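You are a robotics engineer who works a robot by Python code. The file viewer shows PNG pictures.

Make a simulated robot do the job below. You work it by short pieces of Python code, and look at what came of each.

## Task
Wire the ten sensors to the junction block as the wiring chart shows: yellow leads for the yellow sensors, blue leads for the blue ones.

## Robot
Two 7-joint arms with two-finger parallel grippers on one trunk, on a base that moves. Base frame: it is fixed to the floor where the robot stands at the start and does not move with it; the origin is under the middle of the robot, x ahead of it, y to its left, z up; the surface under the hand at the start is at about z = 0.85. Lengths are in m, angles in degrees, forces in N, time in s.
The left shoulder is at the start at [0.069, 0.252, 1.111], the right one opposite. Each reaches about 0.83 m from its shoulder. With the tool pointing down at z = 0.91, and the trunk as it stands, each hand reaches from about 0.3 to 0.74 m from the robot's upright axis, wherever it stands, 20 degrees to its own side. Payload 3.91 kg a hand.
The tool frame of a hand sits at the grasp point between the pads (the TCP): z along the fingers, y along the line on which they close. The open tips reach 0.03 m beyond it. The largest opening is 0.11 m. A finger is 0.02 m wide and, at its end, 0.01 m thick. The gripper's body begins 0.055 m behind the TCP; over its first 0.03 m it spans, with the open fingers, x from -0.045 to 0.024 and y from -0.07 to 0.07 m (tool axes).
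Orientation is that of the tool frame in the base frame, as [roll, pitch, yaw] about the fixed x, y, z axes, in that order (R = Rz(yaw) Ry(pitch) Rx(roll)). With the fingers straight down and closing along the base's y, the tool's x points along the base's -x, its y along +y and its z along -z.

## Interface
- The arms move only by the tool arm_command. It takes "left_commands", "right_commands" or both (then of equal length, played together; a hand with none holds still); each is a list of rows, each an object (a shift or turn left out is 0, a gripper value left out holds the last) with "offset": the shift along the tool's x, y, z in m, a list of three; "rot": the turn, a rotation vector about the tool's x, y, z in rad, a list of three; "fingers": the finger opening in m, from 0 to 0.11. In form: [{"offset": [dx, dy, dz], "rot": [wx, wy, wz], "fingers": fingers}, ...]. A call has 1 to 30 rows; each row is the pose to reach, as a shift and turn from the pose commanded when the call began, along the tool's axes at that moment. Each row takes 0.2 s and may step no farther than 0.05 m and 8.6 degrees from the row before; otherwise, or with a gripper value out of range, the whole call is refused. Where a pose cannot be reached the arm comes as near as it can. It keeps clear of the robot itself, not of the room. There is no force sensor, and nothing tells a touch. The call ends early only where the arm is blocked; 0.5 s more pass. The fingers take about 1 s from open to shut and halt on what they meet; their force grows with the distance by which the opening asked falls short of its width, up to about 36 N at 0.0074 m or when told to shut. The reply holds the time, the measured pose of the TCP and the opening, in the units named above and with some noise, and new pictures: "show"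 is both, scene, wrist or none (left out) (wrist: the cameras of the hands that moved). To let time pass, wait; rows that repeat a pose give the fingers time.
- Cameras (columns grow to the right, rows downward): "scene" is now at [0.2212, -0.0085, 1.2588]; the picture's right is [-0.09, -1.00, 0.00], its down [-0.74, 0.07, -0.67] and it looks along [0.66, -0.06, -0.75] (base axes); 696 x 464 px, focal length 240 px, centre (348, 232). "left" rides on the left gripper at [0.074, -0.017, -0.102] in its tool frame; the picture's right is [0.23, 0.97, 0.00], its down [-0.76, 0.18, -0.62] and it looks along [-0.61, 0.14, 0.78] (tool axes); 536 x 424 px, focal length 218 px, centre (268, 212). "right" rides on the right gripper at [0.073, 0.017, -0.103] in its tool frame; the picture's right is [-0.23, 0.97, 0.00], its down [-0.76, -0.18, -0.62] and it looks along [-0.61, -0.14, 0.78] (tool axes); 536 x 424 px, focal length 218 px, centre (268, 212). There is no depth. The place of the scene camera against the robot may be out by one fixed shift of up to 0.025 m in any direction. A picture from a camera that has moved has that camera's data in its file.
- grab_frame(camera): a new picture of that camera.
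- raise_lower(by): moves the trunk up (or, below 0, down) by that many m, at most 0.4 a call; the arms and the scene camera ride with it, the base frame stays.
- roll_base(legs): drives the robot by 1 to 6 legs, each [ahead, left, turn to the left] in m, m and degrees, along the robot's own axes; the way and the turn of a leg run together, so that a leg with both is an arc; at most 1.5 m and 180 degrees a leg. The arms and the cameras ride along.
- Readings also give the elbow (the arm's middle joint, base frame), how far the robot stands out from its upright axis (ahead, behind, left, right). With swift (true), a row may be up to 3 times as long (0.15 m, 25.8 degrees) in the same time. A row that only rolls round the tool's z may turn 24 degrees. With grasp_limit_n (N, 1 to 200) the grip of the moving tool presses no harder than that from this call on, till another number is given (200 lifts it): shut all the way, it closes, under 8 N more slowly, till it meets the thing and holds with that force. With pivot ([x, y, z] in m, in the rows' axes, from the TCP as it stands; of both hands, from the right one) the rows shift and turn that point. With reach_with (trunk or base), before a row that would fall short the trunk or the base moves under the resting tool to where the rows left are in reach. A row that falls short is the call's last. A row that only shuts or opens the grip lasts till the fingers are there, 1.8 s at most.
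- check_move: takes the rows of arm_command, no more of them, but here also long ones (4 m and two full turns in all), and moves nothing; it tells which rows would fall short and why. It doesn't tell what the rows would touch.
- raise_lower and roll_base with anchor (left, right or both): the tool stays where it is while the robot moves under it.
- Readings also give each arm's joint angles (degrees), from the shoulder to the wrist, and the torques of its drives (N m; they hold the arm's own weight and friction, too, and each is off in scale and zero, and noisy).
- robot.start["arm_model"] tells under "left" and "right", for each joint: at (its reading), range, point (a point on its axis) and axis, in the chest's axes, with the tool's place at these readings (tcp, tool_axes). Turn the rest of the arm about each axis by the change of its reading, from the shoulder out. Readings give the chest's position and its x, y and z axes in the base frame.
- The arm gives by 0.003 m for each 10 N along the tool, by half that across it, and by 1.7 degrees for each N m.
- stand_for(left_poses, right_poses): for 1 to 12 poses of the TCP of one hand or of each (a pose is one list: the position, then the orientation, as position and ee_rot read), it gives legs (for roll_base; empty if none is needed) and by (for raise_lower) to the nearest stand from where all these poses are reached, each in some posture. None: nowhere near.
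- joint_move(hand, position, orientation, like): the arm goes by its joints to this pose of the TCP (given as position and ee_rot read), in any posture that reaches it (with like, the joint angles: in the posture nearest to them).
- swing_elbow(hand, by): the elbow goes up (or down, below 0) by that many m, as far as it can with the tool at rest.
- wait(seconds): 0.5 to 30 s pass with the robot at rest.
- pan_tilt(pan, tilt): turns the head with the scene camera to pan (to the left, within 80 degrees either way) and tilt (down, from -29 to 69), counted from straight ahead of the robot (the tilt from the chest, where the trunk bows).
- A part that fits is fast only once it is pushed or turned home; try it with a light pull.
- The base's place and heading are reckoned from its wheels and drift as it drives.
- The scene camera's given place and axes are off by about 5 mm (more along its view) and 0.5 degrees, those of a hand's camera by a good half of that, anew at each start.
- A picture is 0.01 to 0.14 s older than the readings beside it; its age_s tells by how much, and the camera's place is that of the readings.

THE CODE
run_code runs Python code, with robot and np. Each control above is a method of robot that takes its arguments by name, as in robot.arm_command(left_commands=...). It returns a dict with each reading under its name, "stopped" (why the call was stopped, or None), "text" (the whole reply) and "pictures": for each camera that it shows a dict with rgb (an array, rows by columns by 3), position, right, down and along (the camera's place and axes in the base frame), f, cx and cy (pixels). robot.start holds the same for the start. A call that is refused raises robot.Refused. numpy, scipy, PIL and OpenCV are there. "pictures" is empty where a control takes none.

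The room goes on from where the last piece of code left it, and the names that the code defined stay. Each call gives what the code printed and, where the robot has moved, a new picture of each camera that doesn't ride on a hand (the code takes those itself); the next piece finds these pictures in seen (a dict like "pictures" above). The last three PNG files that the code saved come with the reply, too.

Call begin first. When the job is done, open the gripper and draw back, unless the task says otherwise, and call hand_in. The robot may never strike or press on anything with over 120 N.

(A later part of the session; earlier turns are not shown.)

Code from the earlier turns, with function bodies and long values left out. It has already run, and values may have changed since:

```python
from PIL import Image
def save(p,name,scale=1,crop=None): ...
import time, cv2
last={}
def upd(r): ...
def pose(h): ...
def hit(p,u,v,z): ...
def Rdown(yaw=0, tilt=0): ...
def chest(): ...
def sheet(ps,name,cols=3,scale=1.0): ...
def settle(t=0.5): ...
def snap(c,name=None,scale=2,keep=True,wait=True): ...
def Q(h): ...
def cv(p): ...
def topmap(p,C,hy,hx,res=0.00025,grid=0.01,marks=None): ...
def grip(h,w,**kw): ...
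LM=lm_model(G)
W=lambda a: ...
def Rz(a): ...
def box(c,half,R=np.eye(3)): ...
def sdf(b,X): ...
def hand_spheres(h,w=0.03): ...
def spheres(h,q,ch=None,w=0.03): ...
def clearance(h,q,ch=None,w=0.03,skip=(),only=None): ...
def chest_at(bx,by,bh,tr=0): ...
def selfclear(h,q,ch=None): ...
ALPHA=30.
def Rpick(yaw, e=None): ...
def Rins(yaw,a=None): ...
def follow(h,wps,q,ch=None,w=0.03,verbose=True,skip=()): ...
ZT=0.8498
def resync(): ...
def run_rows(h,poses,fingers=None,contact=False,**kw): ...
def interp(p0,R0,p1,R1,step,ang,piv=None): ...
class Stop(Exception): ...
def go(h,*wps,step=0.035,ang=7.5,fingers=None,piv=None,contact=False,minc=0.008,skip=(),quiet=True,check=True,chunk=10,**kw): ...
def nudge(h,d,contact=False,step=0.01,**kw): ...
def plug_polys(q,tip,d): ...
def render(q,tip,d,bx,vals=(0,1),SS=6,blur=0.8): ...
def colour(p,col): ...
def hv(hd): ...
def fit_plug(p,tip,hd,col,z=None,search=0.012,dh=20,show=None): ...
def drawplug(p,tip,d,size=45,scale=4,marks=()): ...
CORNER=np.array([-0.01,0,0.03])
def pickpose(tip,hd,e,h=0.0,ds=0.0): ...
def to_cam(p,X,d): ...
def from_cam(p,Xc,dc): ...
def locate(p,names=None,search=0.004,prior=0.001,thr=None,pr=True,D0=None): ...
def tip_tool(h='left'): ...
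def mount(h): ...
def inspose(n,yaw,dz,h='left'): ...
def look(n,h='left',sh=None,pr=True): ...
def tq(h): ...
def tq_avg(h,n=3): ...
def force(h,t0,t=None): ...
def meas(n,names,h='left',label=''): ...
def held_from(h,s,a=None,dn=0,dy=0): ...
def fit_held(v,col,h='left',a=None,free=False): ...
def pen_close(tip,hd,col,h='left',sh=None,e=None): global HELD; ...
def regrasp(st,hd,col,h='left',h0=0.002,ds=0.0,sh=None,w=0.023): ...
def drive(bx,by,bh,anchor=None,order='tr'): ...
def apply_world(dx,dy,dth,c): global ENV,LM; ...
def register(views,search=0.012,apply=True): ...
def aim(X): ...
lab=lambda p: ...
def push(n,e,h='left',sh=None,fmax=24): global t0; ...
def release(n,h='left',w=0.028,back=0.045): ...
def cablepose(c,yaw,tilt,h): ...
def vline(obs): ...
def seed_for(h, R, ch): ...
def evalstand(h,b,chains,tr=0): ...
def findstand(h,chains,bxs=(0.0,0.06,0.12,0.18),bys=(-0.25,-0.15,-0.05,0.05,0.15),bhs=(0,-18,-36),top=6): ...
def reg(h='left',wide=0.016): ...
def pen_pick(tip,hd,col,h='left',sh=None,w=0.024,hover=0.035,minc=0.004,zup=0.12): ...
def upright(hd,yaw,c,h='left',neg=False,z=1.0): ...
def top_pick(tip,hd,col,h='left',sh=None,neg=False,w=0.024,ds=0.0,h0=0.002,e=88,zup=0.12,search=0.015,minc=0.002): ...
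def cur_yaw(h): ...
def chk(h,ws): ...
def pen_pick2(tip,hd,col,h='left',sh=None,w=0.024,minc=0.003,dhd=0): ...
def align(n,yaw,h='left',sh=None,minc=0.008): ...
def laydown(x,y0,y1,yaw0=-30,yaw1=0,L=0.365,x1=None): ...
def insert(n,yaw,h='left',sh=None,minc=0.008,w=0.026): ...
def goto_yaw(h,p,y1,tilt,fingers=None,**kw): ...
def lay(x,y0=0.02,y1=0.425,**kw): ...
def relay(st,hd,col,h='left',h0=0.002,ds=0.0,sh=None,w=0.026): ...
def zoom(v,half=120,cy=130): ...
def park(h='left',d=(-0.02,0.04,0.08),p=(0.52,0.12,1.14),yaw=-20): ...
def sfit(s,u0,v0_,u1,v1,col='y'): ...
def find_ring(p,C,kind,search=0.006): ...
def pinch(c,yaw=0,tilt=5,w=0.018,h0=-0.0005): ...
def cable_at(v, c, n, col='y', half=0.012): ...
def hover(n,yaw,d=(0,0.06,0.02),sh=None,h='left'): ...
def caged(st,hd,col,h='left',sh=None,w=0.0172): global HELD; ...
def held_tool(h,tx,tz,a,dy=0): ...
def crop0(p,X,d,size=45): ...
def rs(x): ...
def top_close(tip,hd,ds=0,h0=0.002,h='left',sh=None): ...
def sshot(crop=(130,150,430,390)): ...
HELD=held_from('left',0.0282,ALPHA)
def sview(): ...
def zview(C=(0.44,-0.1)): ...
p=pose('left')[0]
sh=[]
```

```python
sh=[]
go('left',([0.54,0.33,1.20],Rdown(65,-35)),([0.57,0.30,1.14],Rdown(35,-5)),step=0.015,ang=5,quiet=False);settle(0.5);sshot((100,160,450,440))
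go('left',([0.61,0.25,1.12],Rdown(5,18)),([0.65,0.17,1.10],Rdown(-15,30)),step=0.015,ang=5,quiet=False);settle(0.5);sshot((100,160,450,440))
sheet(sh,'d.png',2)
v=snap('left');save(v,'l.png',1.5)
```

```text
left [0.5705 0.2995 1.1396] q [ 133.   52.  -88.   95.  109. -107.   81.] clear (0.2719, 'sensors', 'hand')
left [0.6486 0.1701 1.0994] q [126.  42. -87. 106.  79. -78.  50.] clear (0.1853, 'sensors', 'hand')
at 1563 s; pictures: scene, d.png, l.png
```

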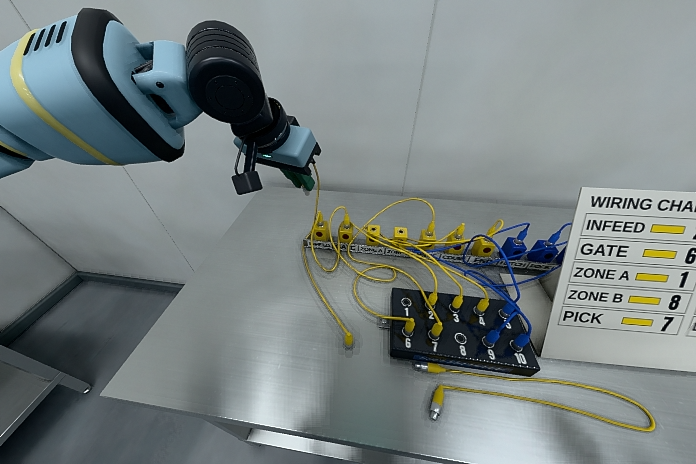

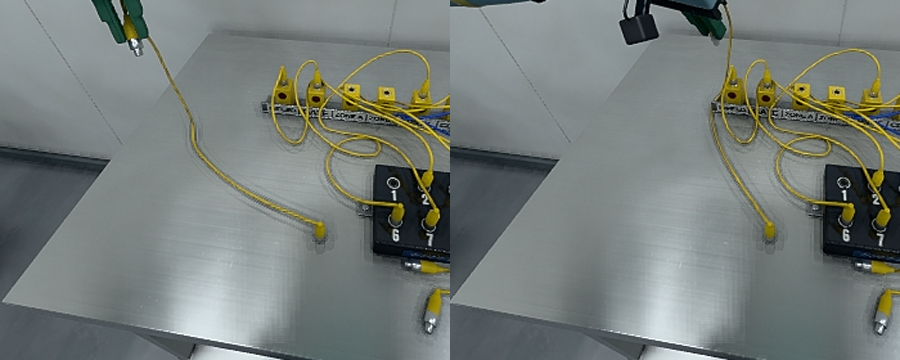

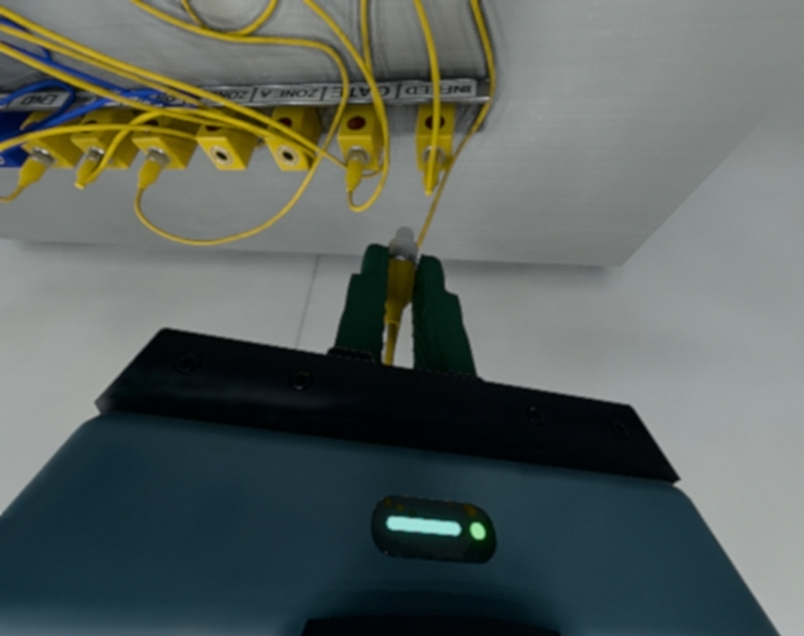

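```python
vs=reg('left',0.016)
go('left',([0.56,0.13,1.12],Rdown(-15,30)),step=0.015,quiet=False)
b=tuple(last['robot x, y, heading'])
for yw in (10,-15,-30,-50):
    ch=[(yw,[inspose('p1',yw,0.05),inspose('p1',yw,-0.02)])]
    print(yw,evalstand('left',b,ch));findstand('left',ch,bxs=(-0.06,0.0,0.04),bys=(-0.1,-0.05),bhs=(0,-7),top=2)
v=snap('left');save(v,'l.png',1.5)
```

```text
register [ 1.07 -2.31  0.33 -0.02  0.05 -0.32  0.    0.    0.  ] [('sp1', 0.0), ('sp8', 0.0)]
left [0.5596 0.131  1.121 ] q [129.  42. -85. 122.  80. -84.  66.] clear (0.2456, 'sensors', 'hand')
10 (np.float64(0.24253045347425076), [array([132.,   2., -95., 102.,  73., -93., 110.]), array([ 126.,    1., -101.,  102.,   66.,  -89.,  113.])])
1.09 (-0.06, -0.1, -7) [127.  26. -94.  96.  67. -88.  88.] [121.  26. -98.  97.  61. -83.  91.]
0.93 (0.0, -0.1, 0) [128.  19. -94. 102.  68. -89.  94.] [122.  18. -99. 102.  61. -85.  97.]
-15 (np.float64(0.39467773096695286), [array([128.,  11., -92., 110.,  68., -84.,  86.]), array([122.,  10., -98., 110.,  60., -80.,  89.])])
1.4 (-0.06, -0.1, -7) [123.  34. -88. 101.  68. -78.  61.] [116.  34. -92. 101.  60. -73.  64.]
1.23 (-0.06, -0.05, -7) [124.  26. -90.  96.  68. -78.  64.] [118.  26. -94.  96.  61. -73.  68.]
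-30 (np.float64(0.4750692671071503), [array([125.,  15., -89., 112.,  68., -79.,  69.]), array([118.,  15., -95., 112.,  59., -75.,  72.])])
1.5 (-0.06, -0.1, -7) [120.  37. -84. 101.  72. -73.  42.] [113.  37. -88. 101.  65. -67.  45.]
1.38 (-0.06, -0.05, -7) [121.  29. -86.  96.  71. -73.  46.] [115.  30. -90.  96.  64. -68.  48.]
-50 (np.float64(0.699825726840849), [array([120.,  20., -84., 111.,  73., -73.,  43.]), array([113.,  21., -89., 111.,  64., -68.,  44.])])
1.7 (-0.06, -0.1, -7) [116.  39. -79.  97.  81. -70.  15.] [110.  40. -82.  97.  76. -63.  15.]
1.48 (-0.06, -0.05, -7) [117.  32. -81.  93.  80. -70.  19.] [111.  32. -84.  93.  74. -63.  19.]
at 1566 s; pictures: scene, l.png
```

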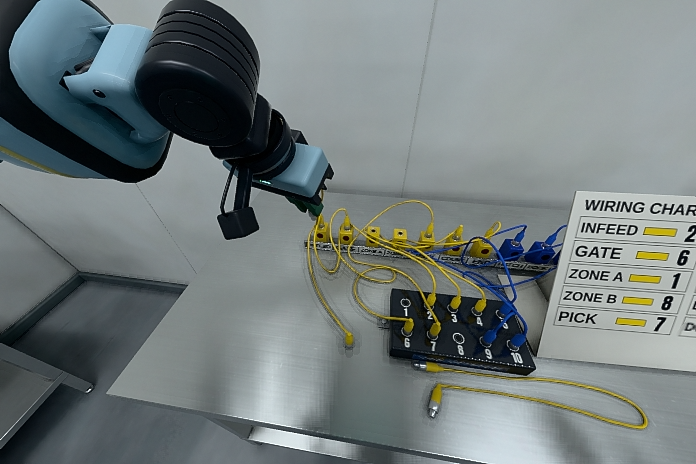

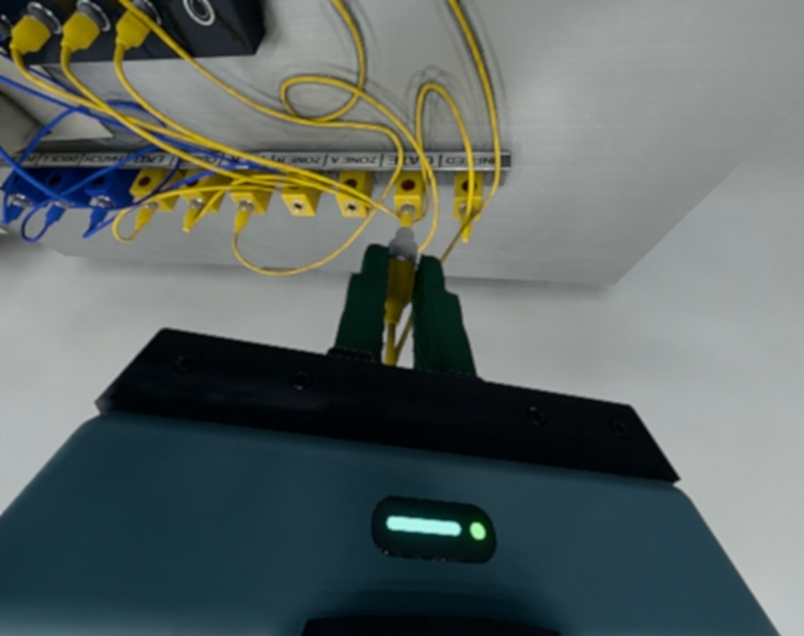

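```python
drive(-0.03,-0.08,-7,anchor='left'); upd(robot.pan_tilt(pan=12,tilt=38)); vs=reg('left',0.016)
go('left',([0.53,0.04,1.09],Rdown(-25,30)),step=0.015)
sh=[];hover('p1',-35,d=(-0.02,0.03,0.04),sh=sh)
v=snap('left');save(v,'l.png',2);print(fit_held(v,'y','left',ALPHA))
sheet([drawplug(v,*from_cam(v,*HELD))],'d.png',1)
```

```text
base [-0.0256, -0.0791, -6.4] stopped: None []
register [ 1.48  1.81  0.1  -0.03 -0.04 -0.11  0.    0.    0.  ] [('sp1', 0.0), ('sp8', 0.0)]
left [ 0.5557 -0.0409  0.9843] q [113.  36. -92. 103.  69. -65.  43.] clear (0.0853, 'block', 'hand')
(np.float64(0.027000000000000014), 0.215)
at 1578 s; pictures: scene, l.png, d.png
```

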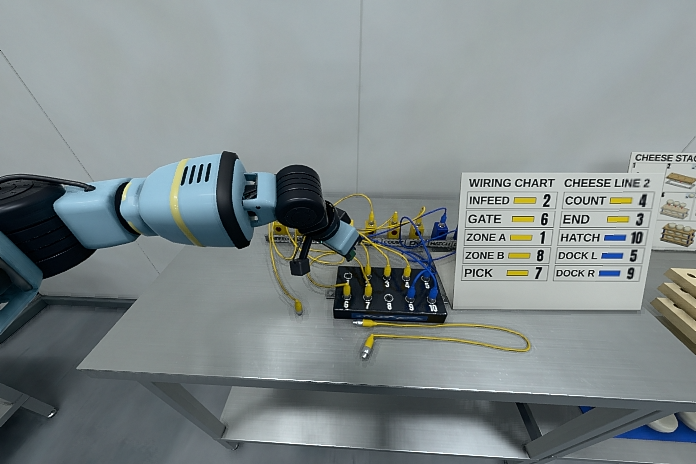

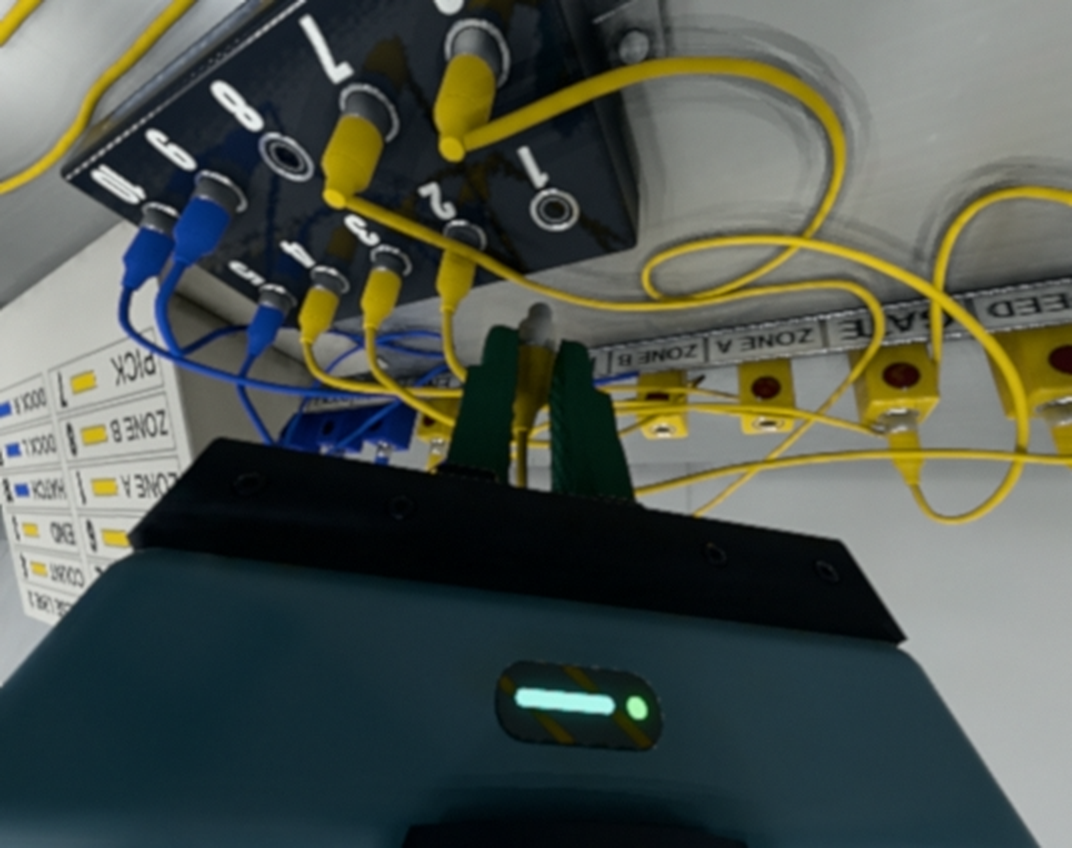

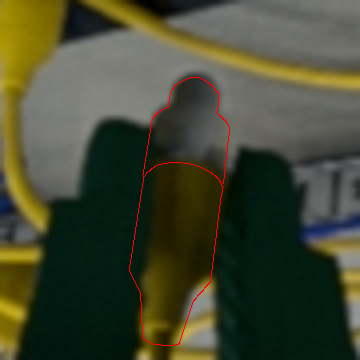

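```python
sh=[]
try: insert('p1',-35,sh=sh)
finally:
    if sh: sheet(sh,'ins.png',3)
```

```text
left [ 0.5556 -0.0385  0.9583] q [110.  36. -92. 103.  66. -63.  44.] clear (0.0596, 'block', 'hand')
 look 2 [ 0.5  0.5 24.7] mean [ 0.5  0.5 24.7]
 look 2 [ 0.3 -0.1 16.3] mean [ 0.2 -0.1 16.2]
 rings ['p1 0.85 0.1', 'p8 0.74 0.0'] D [-0.2 -1.1  0.9]
 look 2 [-0.6 -0.1 12.3] mean [-0.2 -0.  12.1]
['0:0.0/1N', '-2:-2.2/2N', '-4:-2.4/4N', '-6:-3.4/6N', '-8:-3.5/9N', '-10:-4.6/10N', '-12:-5.5/12N', '-13:-7.9/10N', '-14:-9.9/10N', '-16:-9.9/14N', '-18:-9.9/16N', '-19:-9.9/16N', '-21:-9.8/19N']
 end tip [ 0.1  0.1 -9.8] F [-2.8  3.3 19.5] rings 0
 pull tip [-0.6  0.3 -9.9] F [ 0.4 -1.  -3.3]
 SEATED
left width 0.0264
at 1593 s; pictures: scene, ins.png
```

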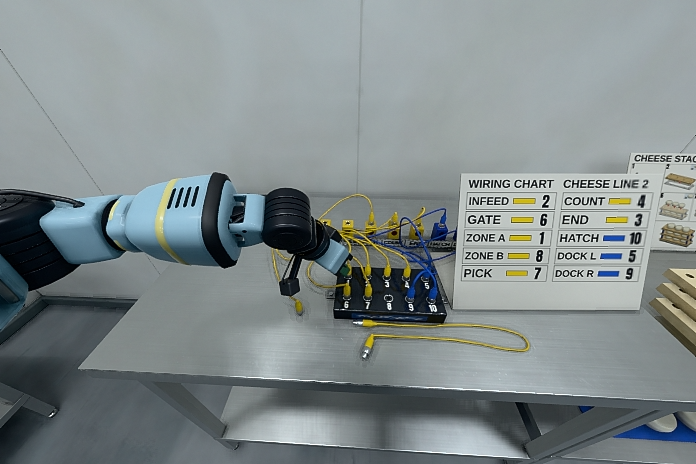

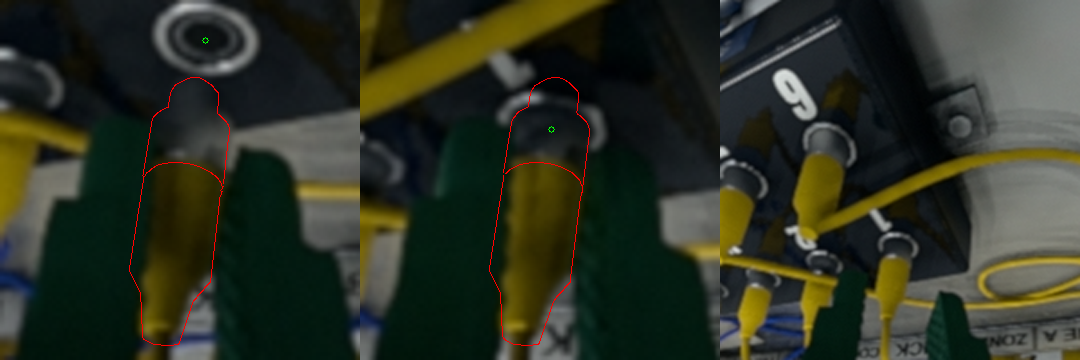

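```python
park(d=(-0.04,0.02,0.07),p=(0.46,0.12,1.10),yaw=-20)
go('left',([0.47,0.09,0.99],Rdown(-20,15)),quiet=False)
v=snap('left');save(v,'l.png',2)
s=snap('scene');save(s,'sc.png',3,(220,170,470,380))
```

```text
left [0.4685 0.0883 0.9901] q [115.  55. -91. 121.  79. -80.  53.] clear (0.1284, 'table', 'hand')
at 1598 s; pictures: scene, l.png, sc.png
```

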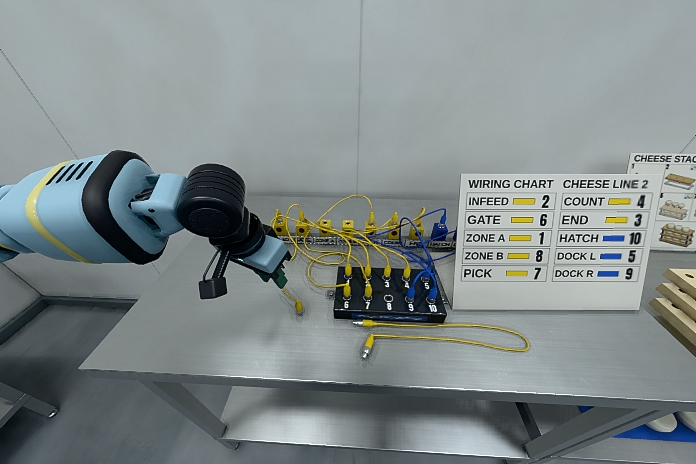

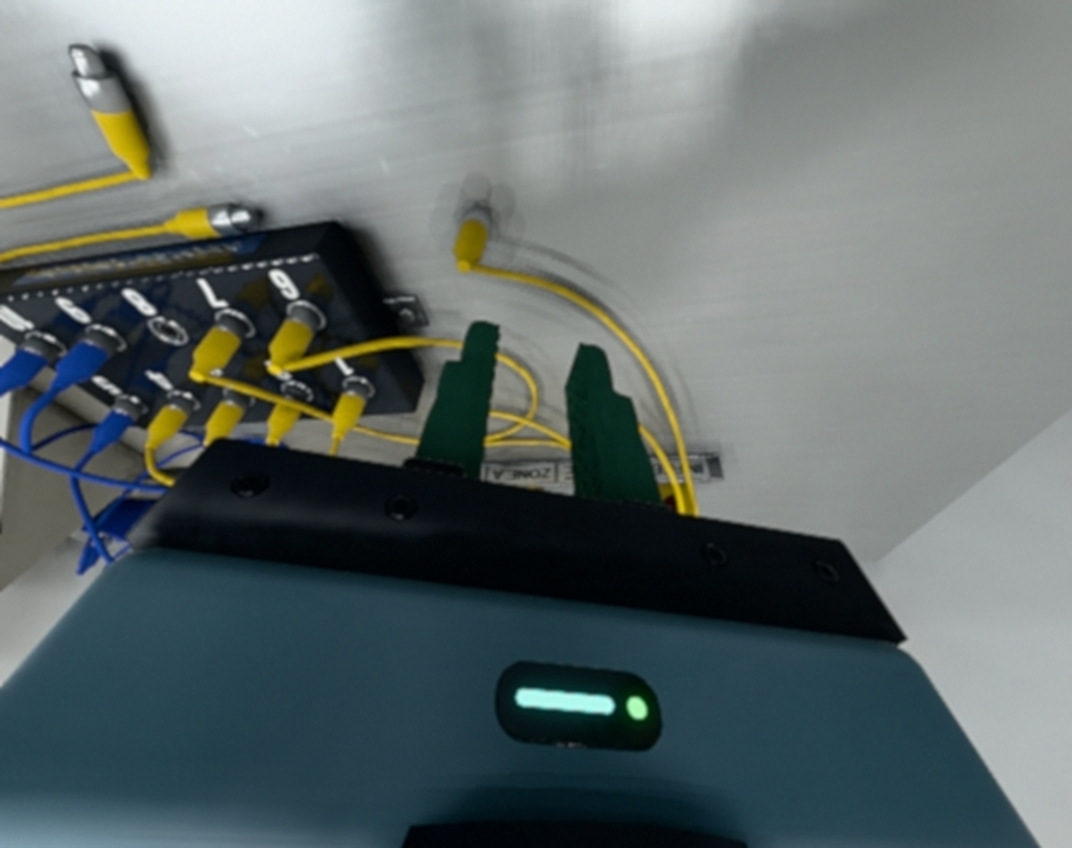

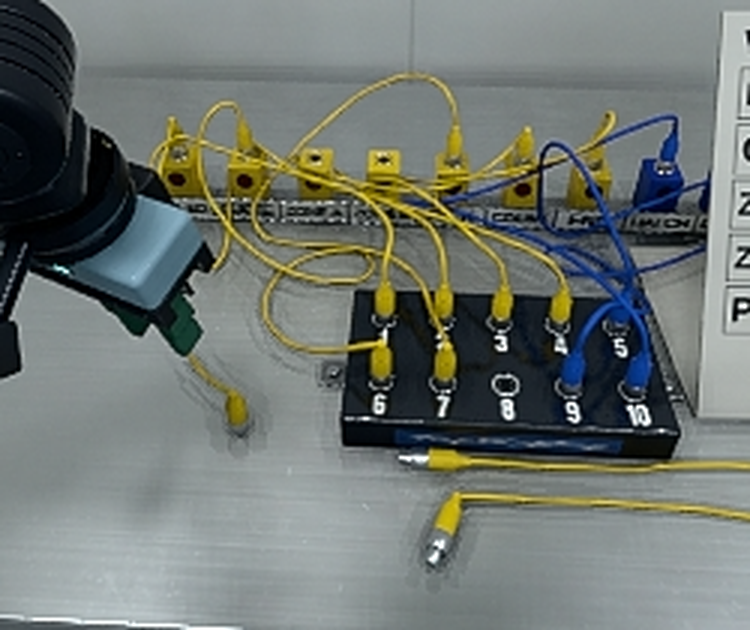

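```python
print(CORNER)
def tri(obs):
    A=np.zeros((3,3));b=np.zeros(3)
    for p,u,w in obs:
        c=cv(p);o=np.array(c['position']);d=hit(c,u,w,0.0)-o;d/=np.linalg.norm(d);M=np.eye(3)-np.outer(d,d);A+=M;b+=M@o
    return np.linalg.solve(A,b)
print(hit(cv(v),464/2,265/2,ZT+0.05),hit(cv(s),220+233/3,170+393/3,ZT+0.05),tri([(v,464/2,265/2),(s,220+233/3,170+393/3)]))
T=hit(cv(v),464/2,265/2,ZT+0.05);X=np.array([T[0],T[1],ZT])
sheet([drawplug(v,X,np.array([0,0,-1.])),drawplug(s,X,np.array([0,0,-1.]))],'d.png',2)
```

```text
[-0.01  0.    0.03]
[0.4767 0.0513 0.8998] [0.4796 0.0505 0.8998] [0.4786 0.0507 0.899 ]
at 1598 s; pictures: d.png
```

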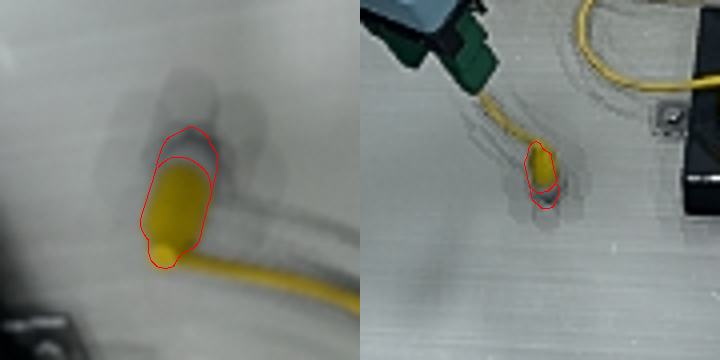

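```python
from scipy.optimize import minimize
DN=np.array([0,0,-1.])
def fit_stand(v,X,col='y'):
    q=cv(v);uv=np.vstack([u for u,l in plug_polys(q,X,DN)]);bx=(int(uv[:,0].min()-12),int(uv[:,1].min()-12),int(uv[:,0].max()+12),int(uv[:,1].max()+12))
    C=colour(v,col)[bx[1]:bx[3],bx[0]:bx[2]];rgb=np.asarray(v['rgb']).astype(np.float32)[bx[1]:bx[3],bx[0]:bx[2]]
    green=(rgb[...,1]>1.35*rgb[...,0]+3)&(rgb[...,1]>1.03*rgb[...,2]);wm=~(cv2.dilate(green.astype(np.uint8),np.ones((3,3)))>0)
    f=lambda x:((render(q,X+[x[0]/1e3,x[1]/1e3,0],DN,bx)-C)**2)[wm].mean()
    s=minimize(f,np.zeros(2),method='Nelder-Mead',options=dict(initial_simplex=np.vstack([np.zeros(2),np.eye(2)*1.5]),xatol=0.03,fatol=1e-6))
    return X+[s.x[0]/1e3,s.x[1]/1e3,0],np.sqrt(s.fun)
HELD=held_from('left',0.0275,ALPHA);LM_save=dict(LM)
def standpose(X,yaw,back):
    t,d=tip_tool('left');R=Rins(yaw);return X-R@t-R@[0,0,back],R
X=np.array([0.478,0.051,ZT]);yw=5
go('left',standpose(X,yw,0.08),fingers=0.032,step=0.02);go('left',standpose(X,yw,0.04),step=0.015,quiet=False)
v=snap('left');X1,e=fit_stand(v,X);print(X1,e);sh=[drawplug(v,X1,DN)]
go('left',standpose(X1,yw,0.018),step=0.01,quiet=False,skip=['table'])
v=snap('left');X2,e=fit_stand(v,X1);print(X2,e);sh.append(drawplug(v,X2,DN));sheet(sh,'d.png',2)
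```

```text
left [0.4415 0.046  0.9321] q [109.  45. -99. 130.  50. -88. 101.] clear (0.0614, 'block', 'hand')
[0.4769 0.0505 0.8498] 0.14177939987741167
left [0.4521 0.0487 0.9149] q [ 107.   44. -100.  128.   47.  -86.  100.] clear (0.0492, 'block', 'hand')
[0.4763 0.05   0.8498] 0.15965241172665692
at 1602 s; pictures: scene, d.png
```

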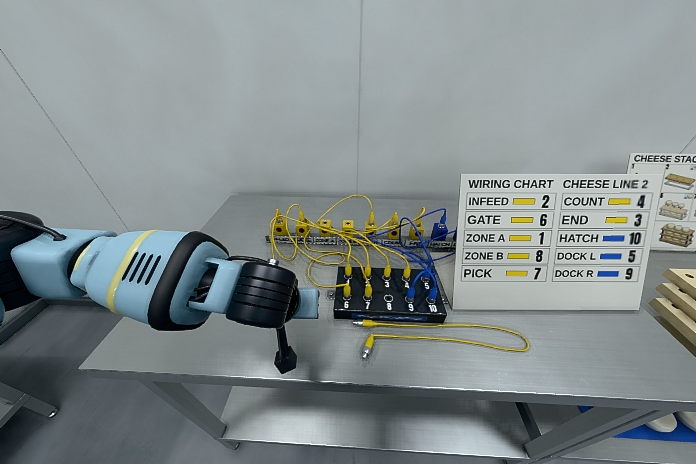

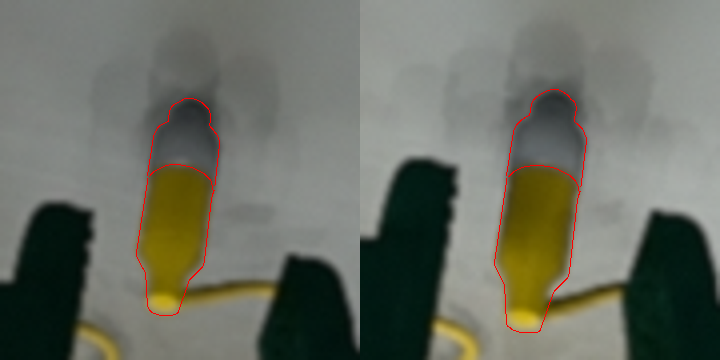

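```python
grip('left',0.022)
go('left',standpose(X2,yw,0.0),step=0.006,skip=['table'],quiet=False)
v=snap('left');X3,e=fit_stand(v,X2);Xh,dh_=from_cam(v,*HELD);print(X3,Xh,e);sh=[drawplug(v,X3,DN)]
d=X3-Xh;d[2]=0
if np.linalg.norm(d)<0.004: nudge('left',d*0.8,contact=True)
grip('left',0.0)
v=snap('left');s_,err=fit_held(v,'y','left',ALPHA);print(s_,err);HELD=held_from('left',s_,ALPHA);sh.append(drawplug(v,*from_cam(v,*HELD)))
nudge('left',[0,0,0.03]);v=snap('left');sh.append(drawplug(v,*from_cam(v,*HELD)));sheet(sh,'d.png',3)
```

```text
left width 0.0224
left [0.4596 0.0481 0.899 ] q [ 106.   44. -102.  125.   45.  -83.  100.] clear (0.036, 'table', 'hand')
[0.4762 0.0494 0.8498] [0.4758 0.0489 0.849 ] 0.14149480281003252
left width 0.0133
0.02660000000000001 0.13
at 1607 s; pictures: scene, d.png
```

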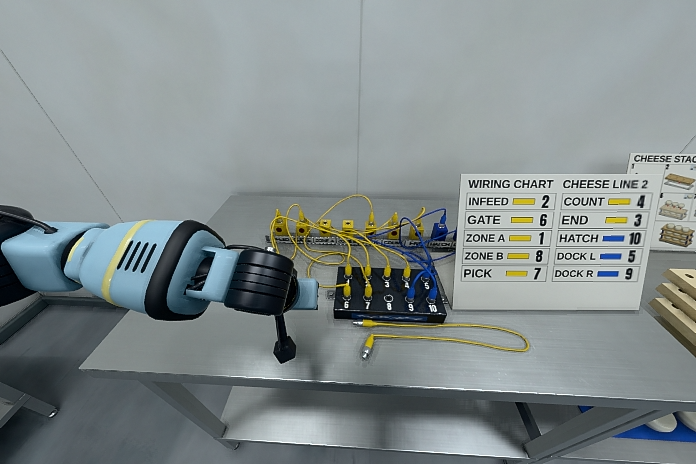

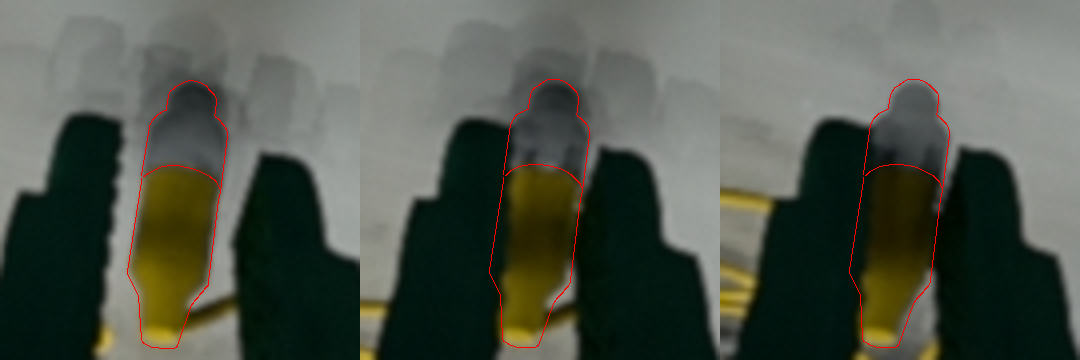

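```python
go('left',([0.48,0.09,1.0],Rdown(0,30)),([0.58,0.13,1.09],Rdown(-10,30)),step=0.02,quiet=False)
drive(0.09,-0.08,-7,anchor='left'); upd(robot.pan_tilt(pan=12,tilt=40)); vs=reg('left',0.016)
go('left',([0.68,0.07,1.09],Rdown(-10,30)),step=0.02,quiet=False)
v=snap('left');save(v,'l.png',2)
```

```text
left [0.5798 0.1295 1.0898] q [124.  54. -89. 105.  76. -78.  48.] clear (0.2108, 'sensors', 'hand')
base [0.0873, -0.0846, -6.8] stopped: None []
register [ 1.53  0.45 -0.01 -0.03 -0.01 -0.02  0.   -0.   -0.  ] [('sp8', 0.0)]
left [0.6814 0.0711 1.09  ] q [121.  48. -87. 107.  73. -81.  57.] clear (0.172, 'sensors', 'hand')
at 1618 s; pictures: scene, l.png
```

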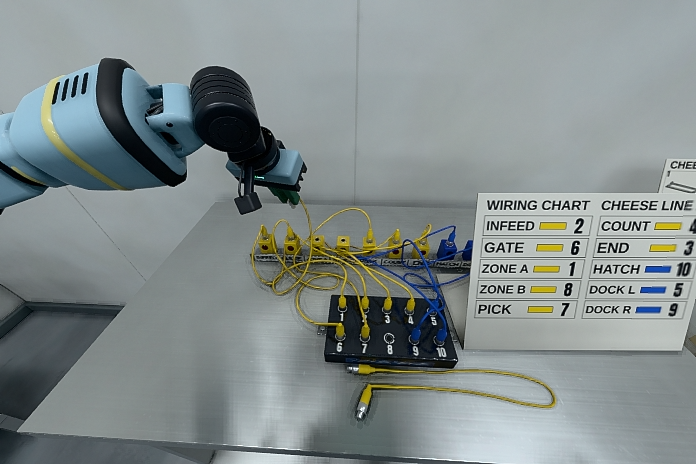

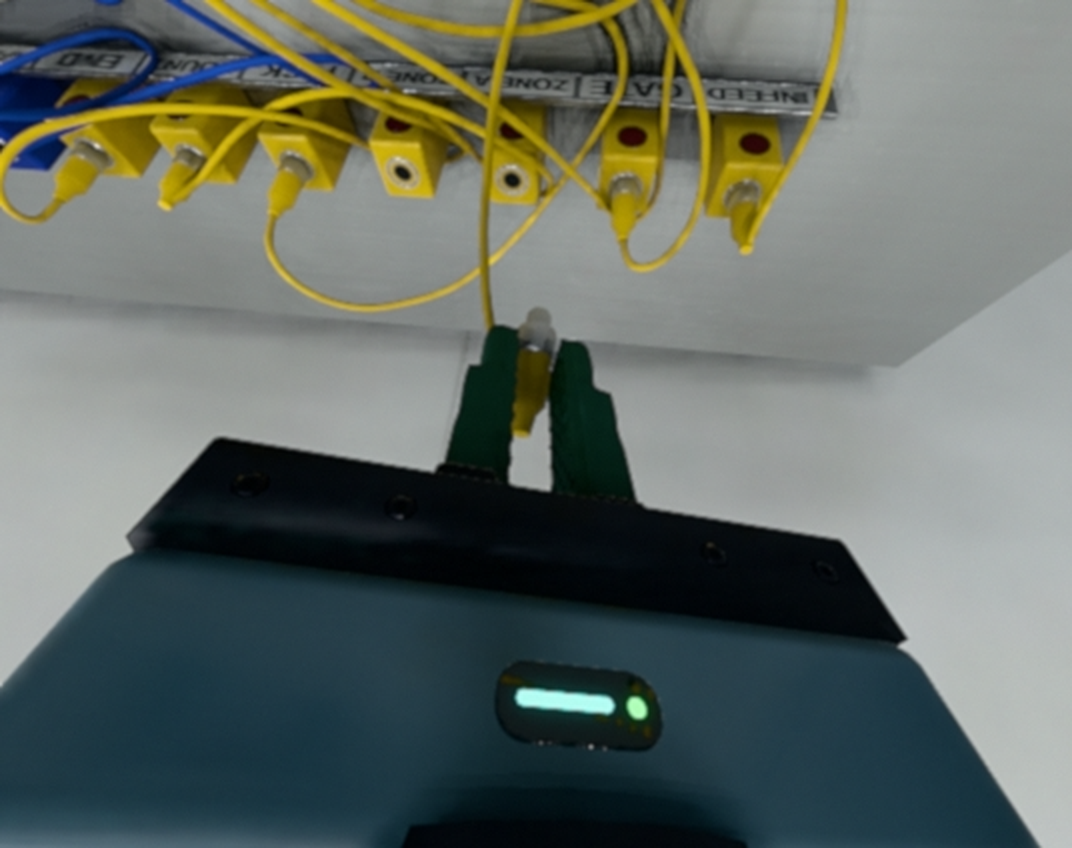

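```python
sh=[];hover('s3',0,d=(-0.02,0.01,0.04),sh=sh)
v=snap('left');save(v,'l.png',2)
s=snap('scene');save(s,'sc.png',3,(220,170,470,380))
```

```text
left [0.7323 0.038  1.0081] q [114.  37. -92.  94.  63. -76.  67.] clear (0.0848, 'sensors', 'hand')
at 1621 s; pictures: scene, l.png, sc.png
```

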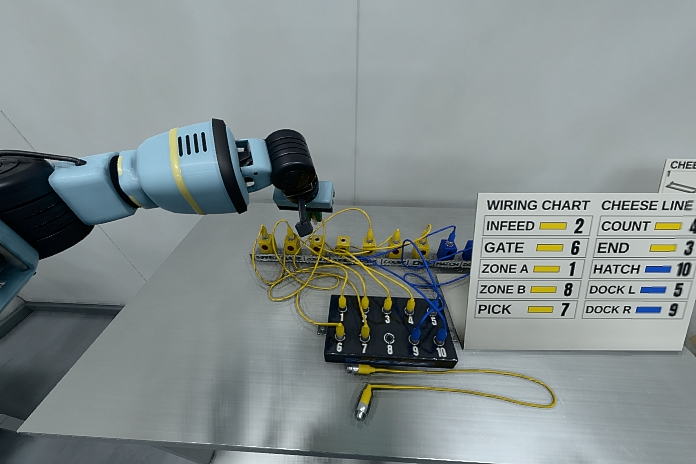

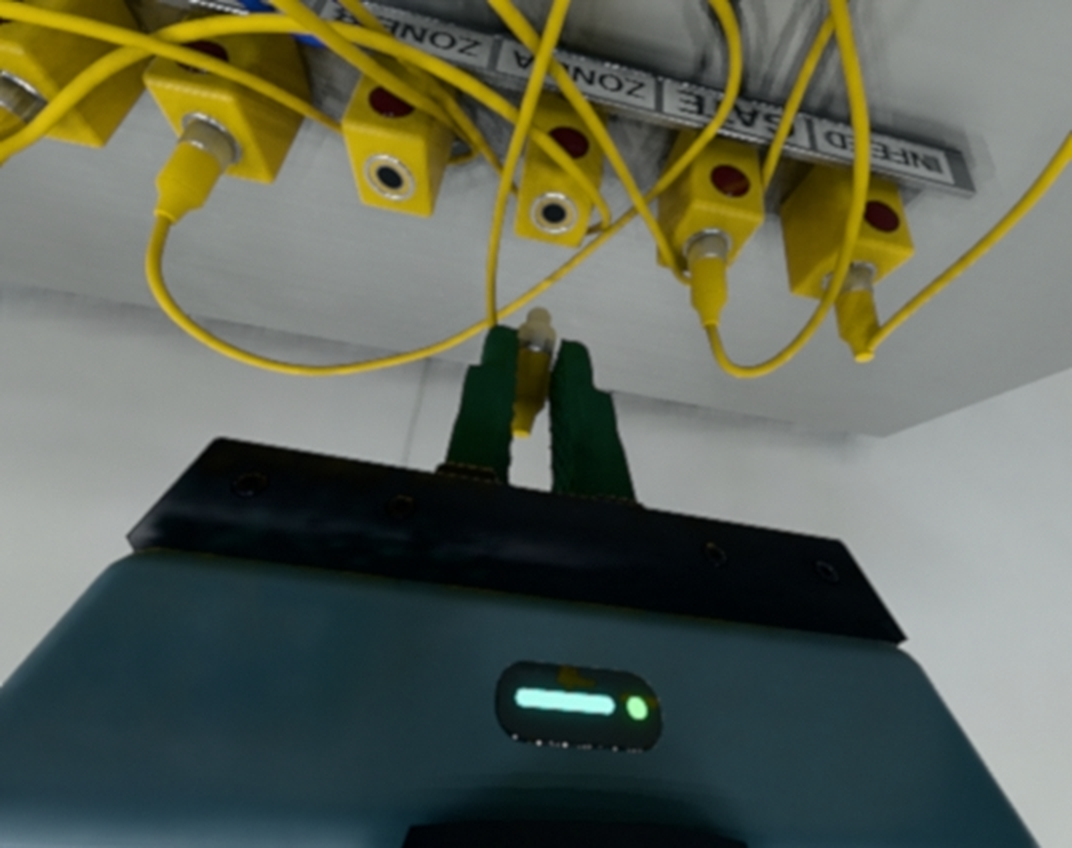

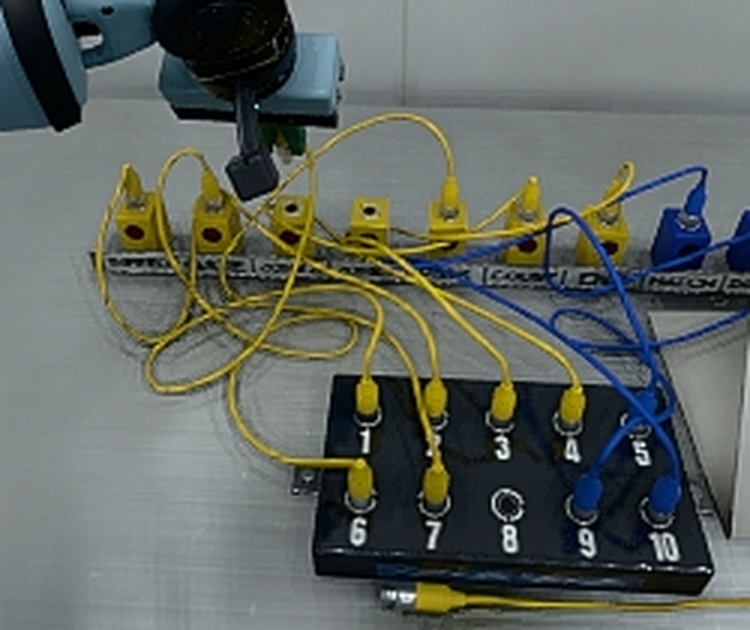

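```python
sh=[]
try: insert('s3',0,sh=sh)
finally:
    if sh: sheet(sh,'ins.png',3)
```

```text
left [0.734  0.0376 0.9825] q [111.  36. -92.  93.  61. -74.  68.] clear (0.0594, 'sensors', 'hand')
 look 2 [ 1.3 -1.  24. ] mean [ 1.3 -1.  24. ]
 look 2 [ 0.3  0.1 16.1] mean [ 0.2  0.1 16. ]
 rings ['s3 0.98 0.1', 's4 0.99 0.1'] D [ 0.5 -0.7 -0. ]
 look 2 [ 0.3  0.2 12. ] mean [ 0.1  0.1 12. ]
['0:1.1/0N', '-2:1.0/3N', '-4:-1.2/5N', '-6:-1.0/8N', '-8:-2.4/8N', '-10:-2.8/11N', '-12:-3.7/12N', '-13:-6.6/11N', '-14:-7.7/12N', '-16:-7.6/13N', '-18:-7.8/15N', '-19:-7.8/18N', '-21:-7.8/21N', '-22:-8.1/23N', '-24:-7.8/26N', '-25:-7.7/28N', '-27:-8.0/30N']
 end tip [-1.7  0.1 -8. ] F [-6.8  4.5 30.3] rings 1
 pull tip [-2.   0.3 -7.5] F [-1.9 -1.5 -7.5]
 DOUBT
Traceback (most recent call last):
  File "code186", line 2, in <module>
    try: insert('s3',0,sh=sh)
         ~~~~~~^^^^^^^^^^^^^^
  File "code78", line 7, in insert
    raise Stop('not seated')
Stop: not seated
at 1635 s; pictures: scene, ins.png
```

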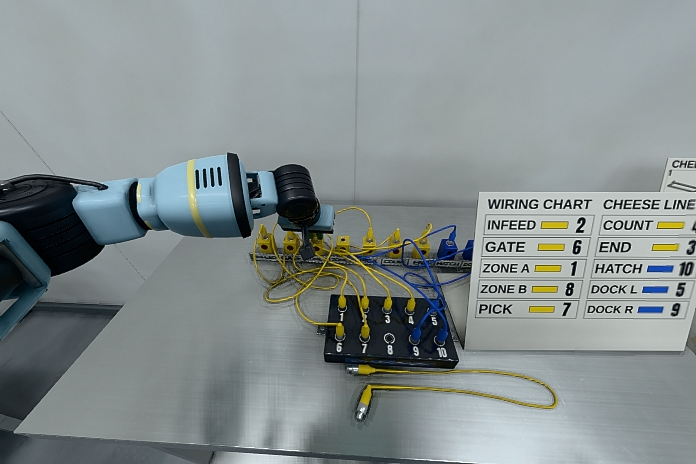

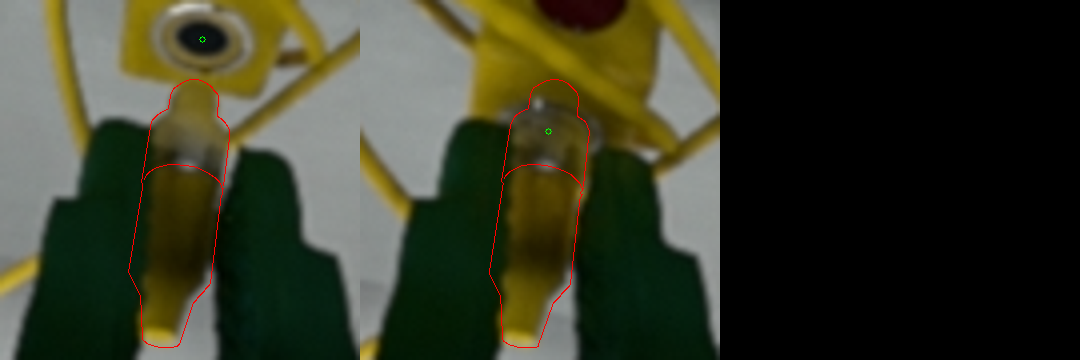

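```python
release('s3','left',0.026)
v=snap('left');D,ob=locate(v,pr=True)
sh=[drawplug(v,LM[n]-D+[0,0,-0.0095],DN,size=36,scale=6) for n in ('s5','s3','s2')]
sheet(sh,'d.png',3);save(v,'l.png',2)
```

```text
left width 0.0264
 rings ['s4 0.98 0.0'] D [-0.2 -1.1  0.1]
at 1639 s; pictures: scene, d.png, l.png
```

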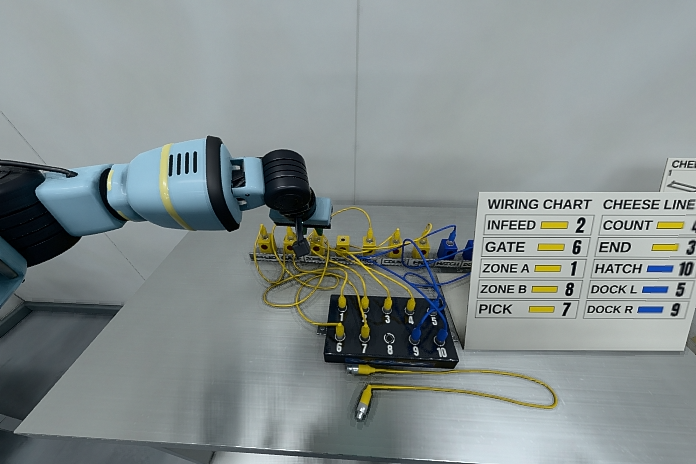

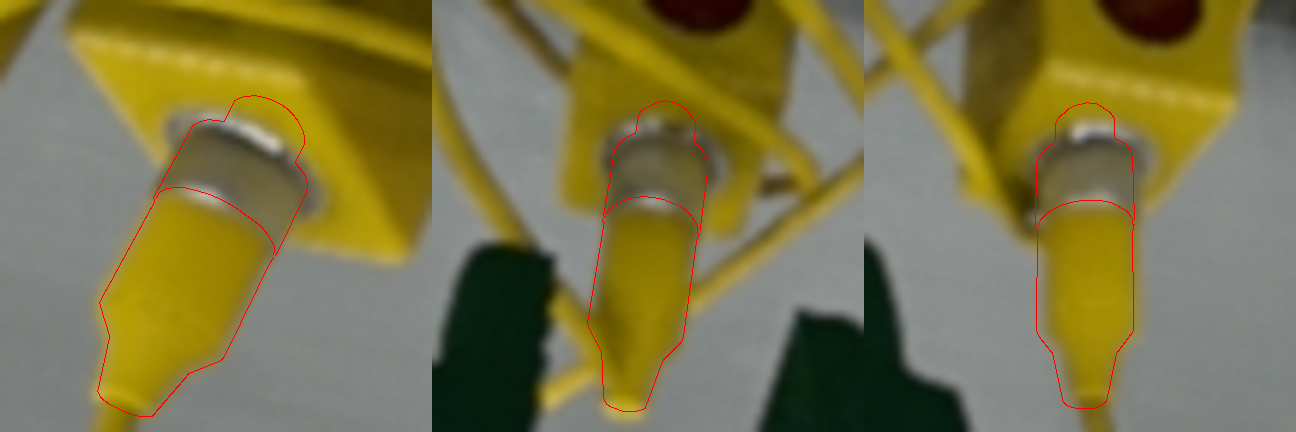

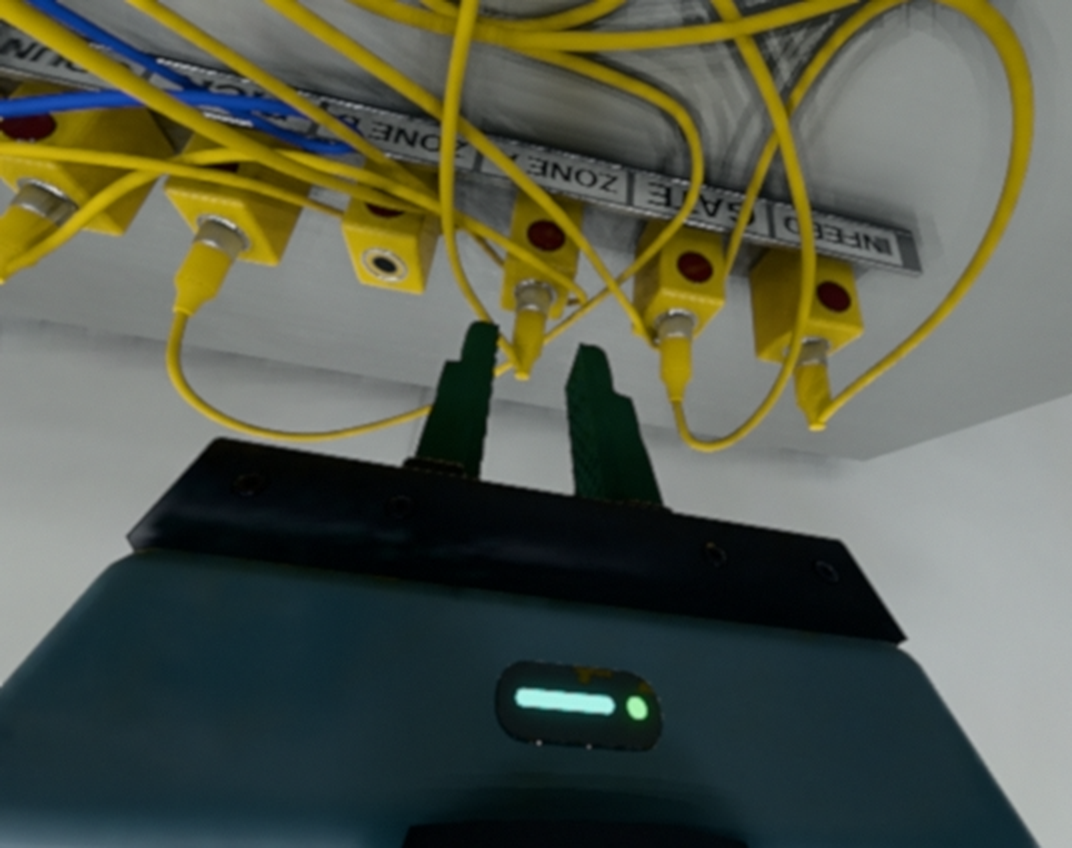

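```python
park(d=(-0.04,0.0,0.07),p=(0.52,0.10,1.13),yaw=-15)
drive(-0.04,-0.52,-3); upd(robot.pan_tilt(pan=15,tilt=42))
go('left',([0.44,-0.40,1.06],Rdown(-5,5)),([0.455,-0.41,0.96],Rdown(-5,5)),fingers=0.02,quiet=False)
v=snap('left');s=snap('scene')
Image.fromarray(topmap(v,np.array([0.45,-0.39,0.852]),0.07,0.06,0.0002,0.01)).save('tm.png')
Image.fromarray(topmap(s,np.array([0.45,-0.25,0.853]),0.25,0.11,0.0005,0.02)).save('tm2.png')
```

```text
base [-0.0381, -0.5135, -3.1] stopped: None []
left [ 0.4542 -0.411   0.9583] q [112.  34. -93. 106.  84. -85.  71.] clear (0.0979, 'table', 'hand')
at 1651 s; pictures: scene, tm.png, tm2.png
```

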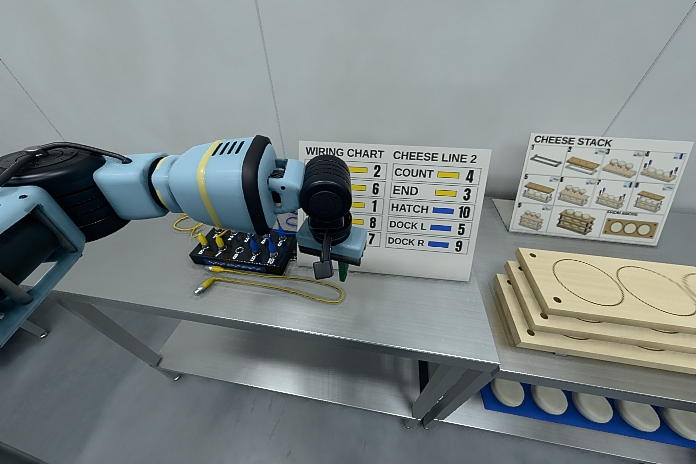

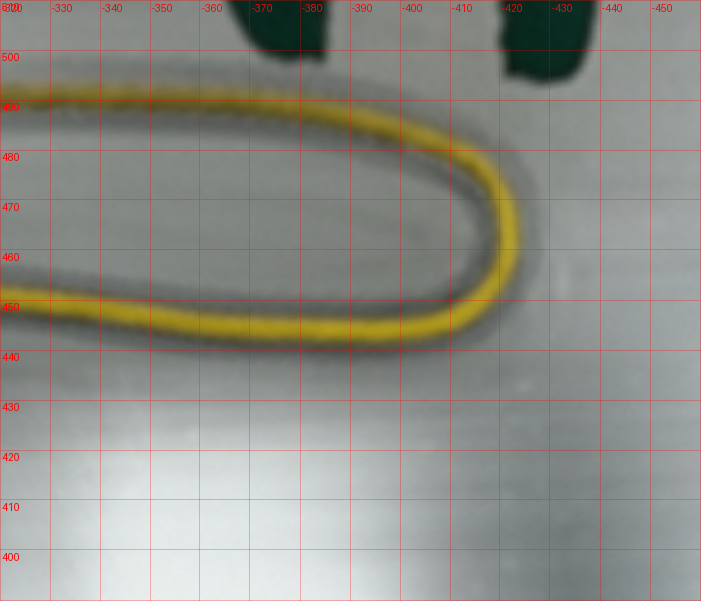

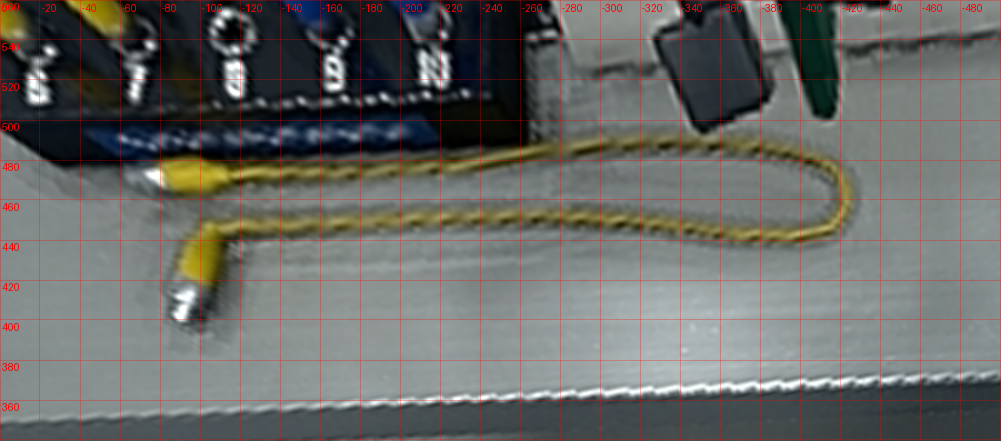

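```python
pinch(np.array([0.462,-0.4217]),0,5,w=0.016)
wps=[]
for (x,y,z,t) in ((0.455,-0.405,0.95,8),(0.445,-0.34,1.06,20),(0.435,-0.24,1.14,32),(0.43,-0.15,1.18,42),(0.425,-0.12,1.22,50),(0.425,-0.12,1.30,58)):
    R=Rdown(0,t);wps.append((np.array([x,y,z])-R@[0,0,0.028],R))
go('left',*wps,step=0.018,ang=5,quiet=False,skip=['table']);settle(1.5)
upd(robot.pan_tilt(pan=35,tilt=35));s=snap('scene');save(s,'sc.png',2,(100,0,500,400));print(last['left_grip_width'])
```

```text
left width 0.0032
left [ 0.401  -0.1204  1.3145] q [134.  85. -60. 125.  82. -88.  41.] clear (0.3517, 'chart', 'hand')
0.0031
at 1668 s; pictures: scene, sc.png
```

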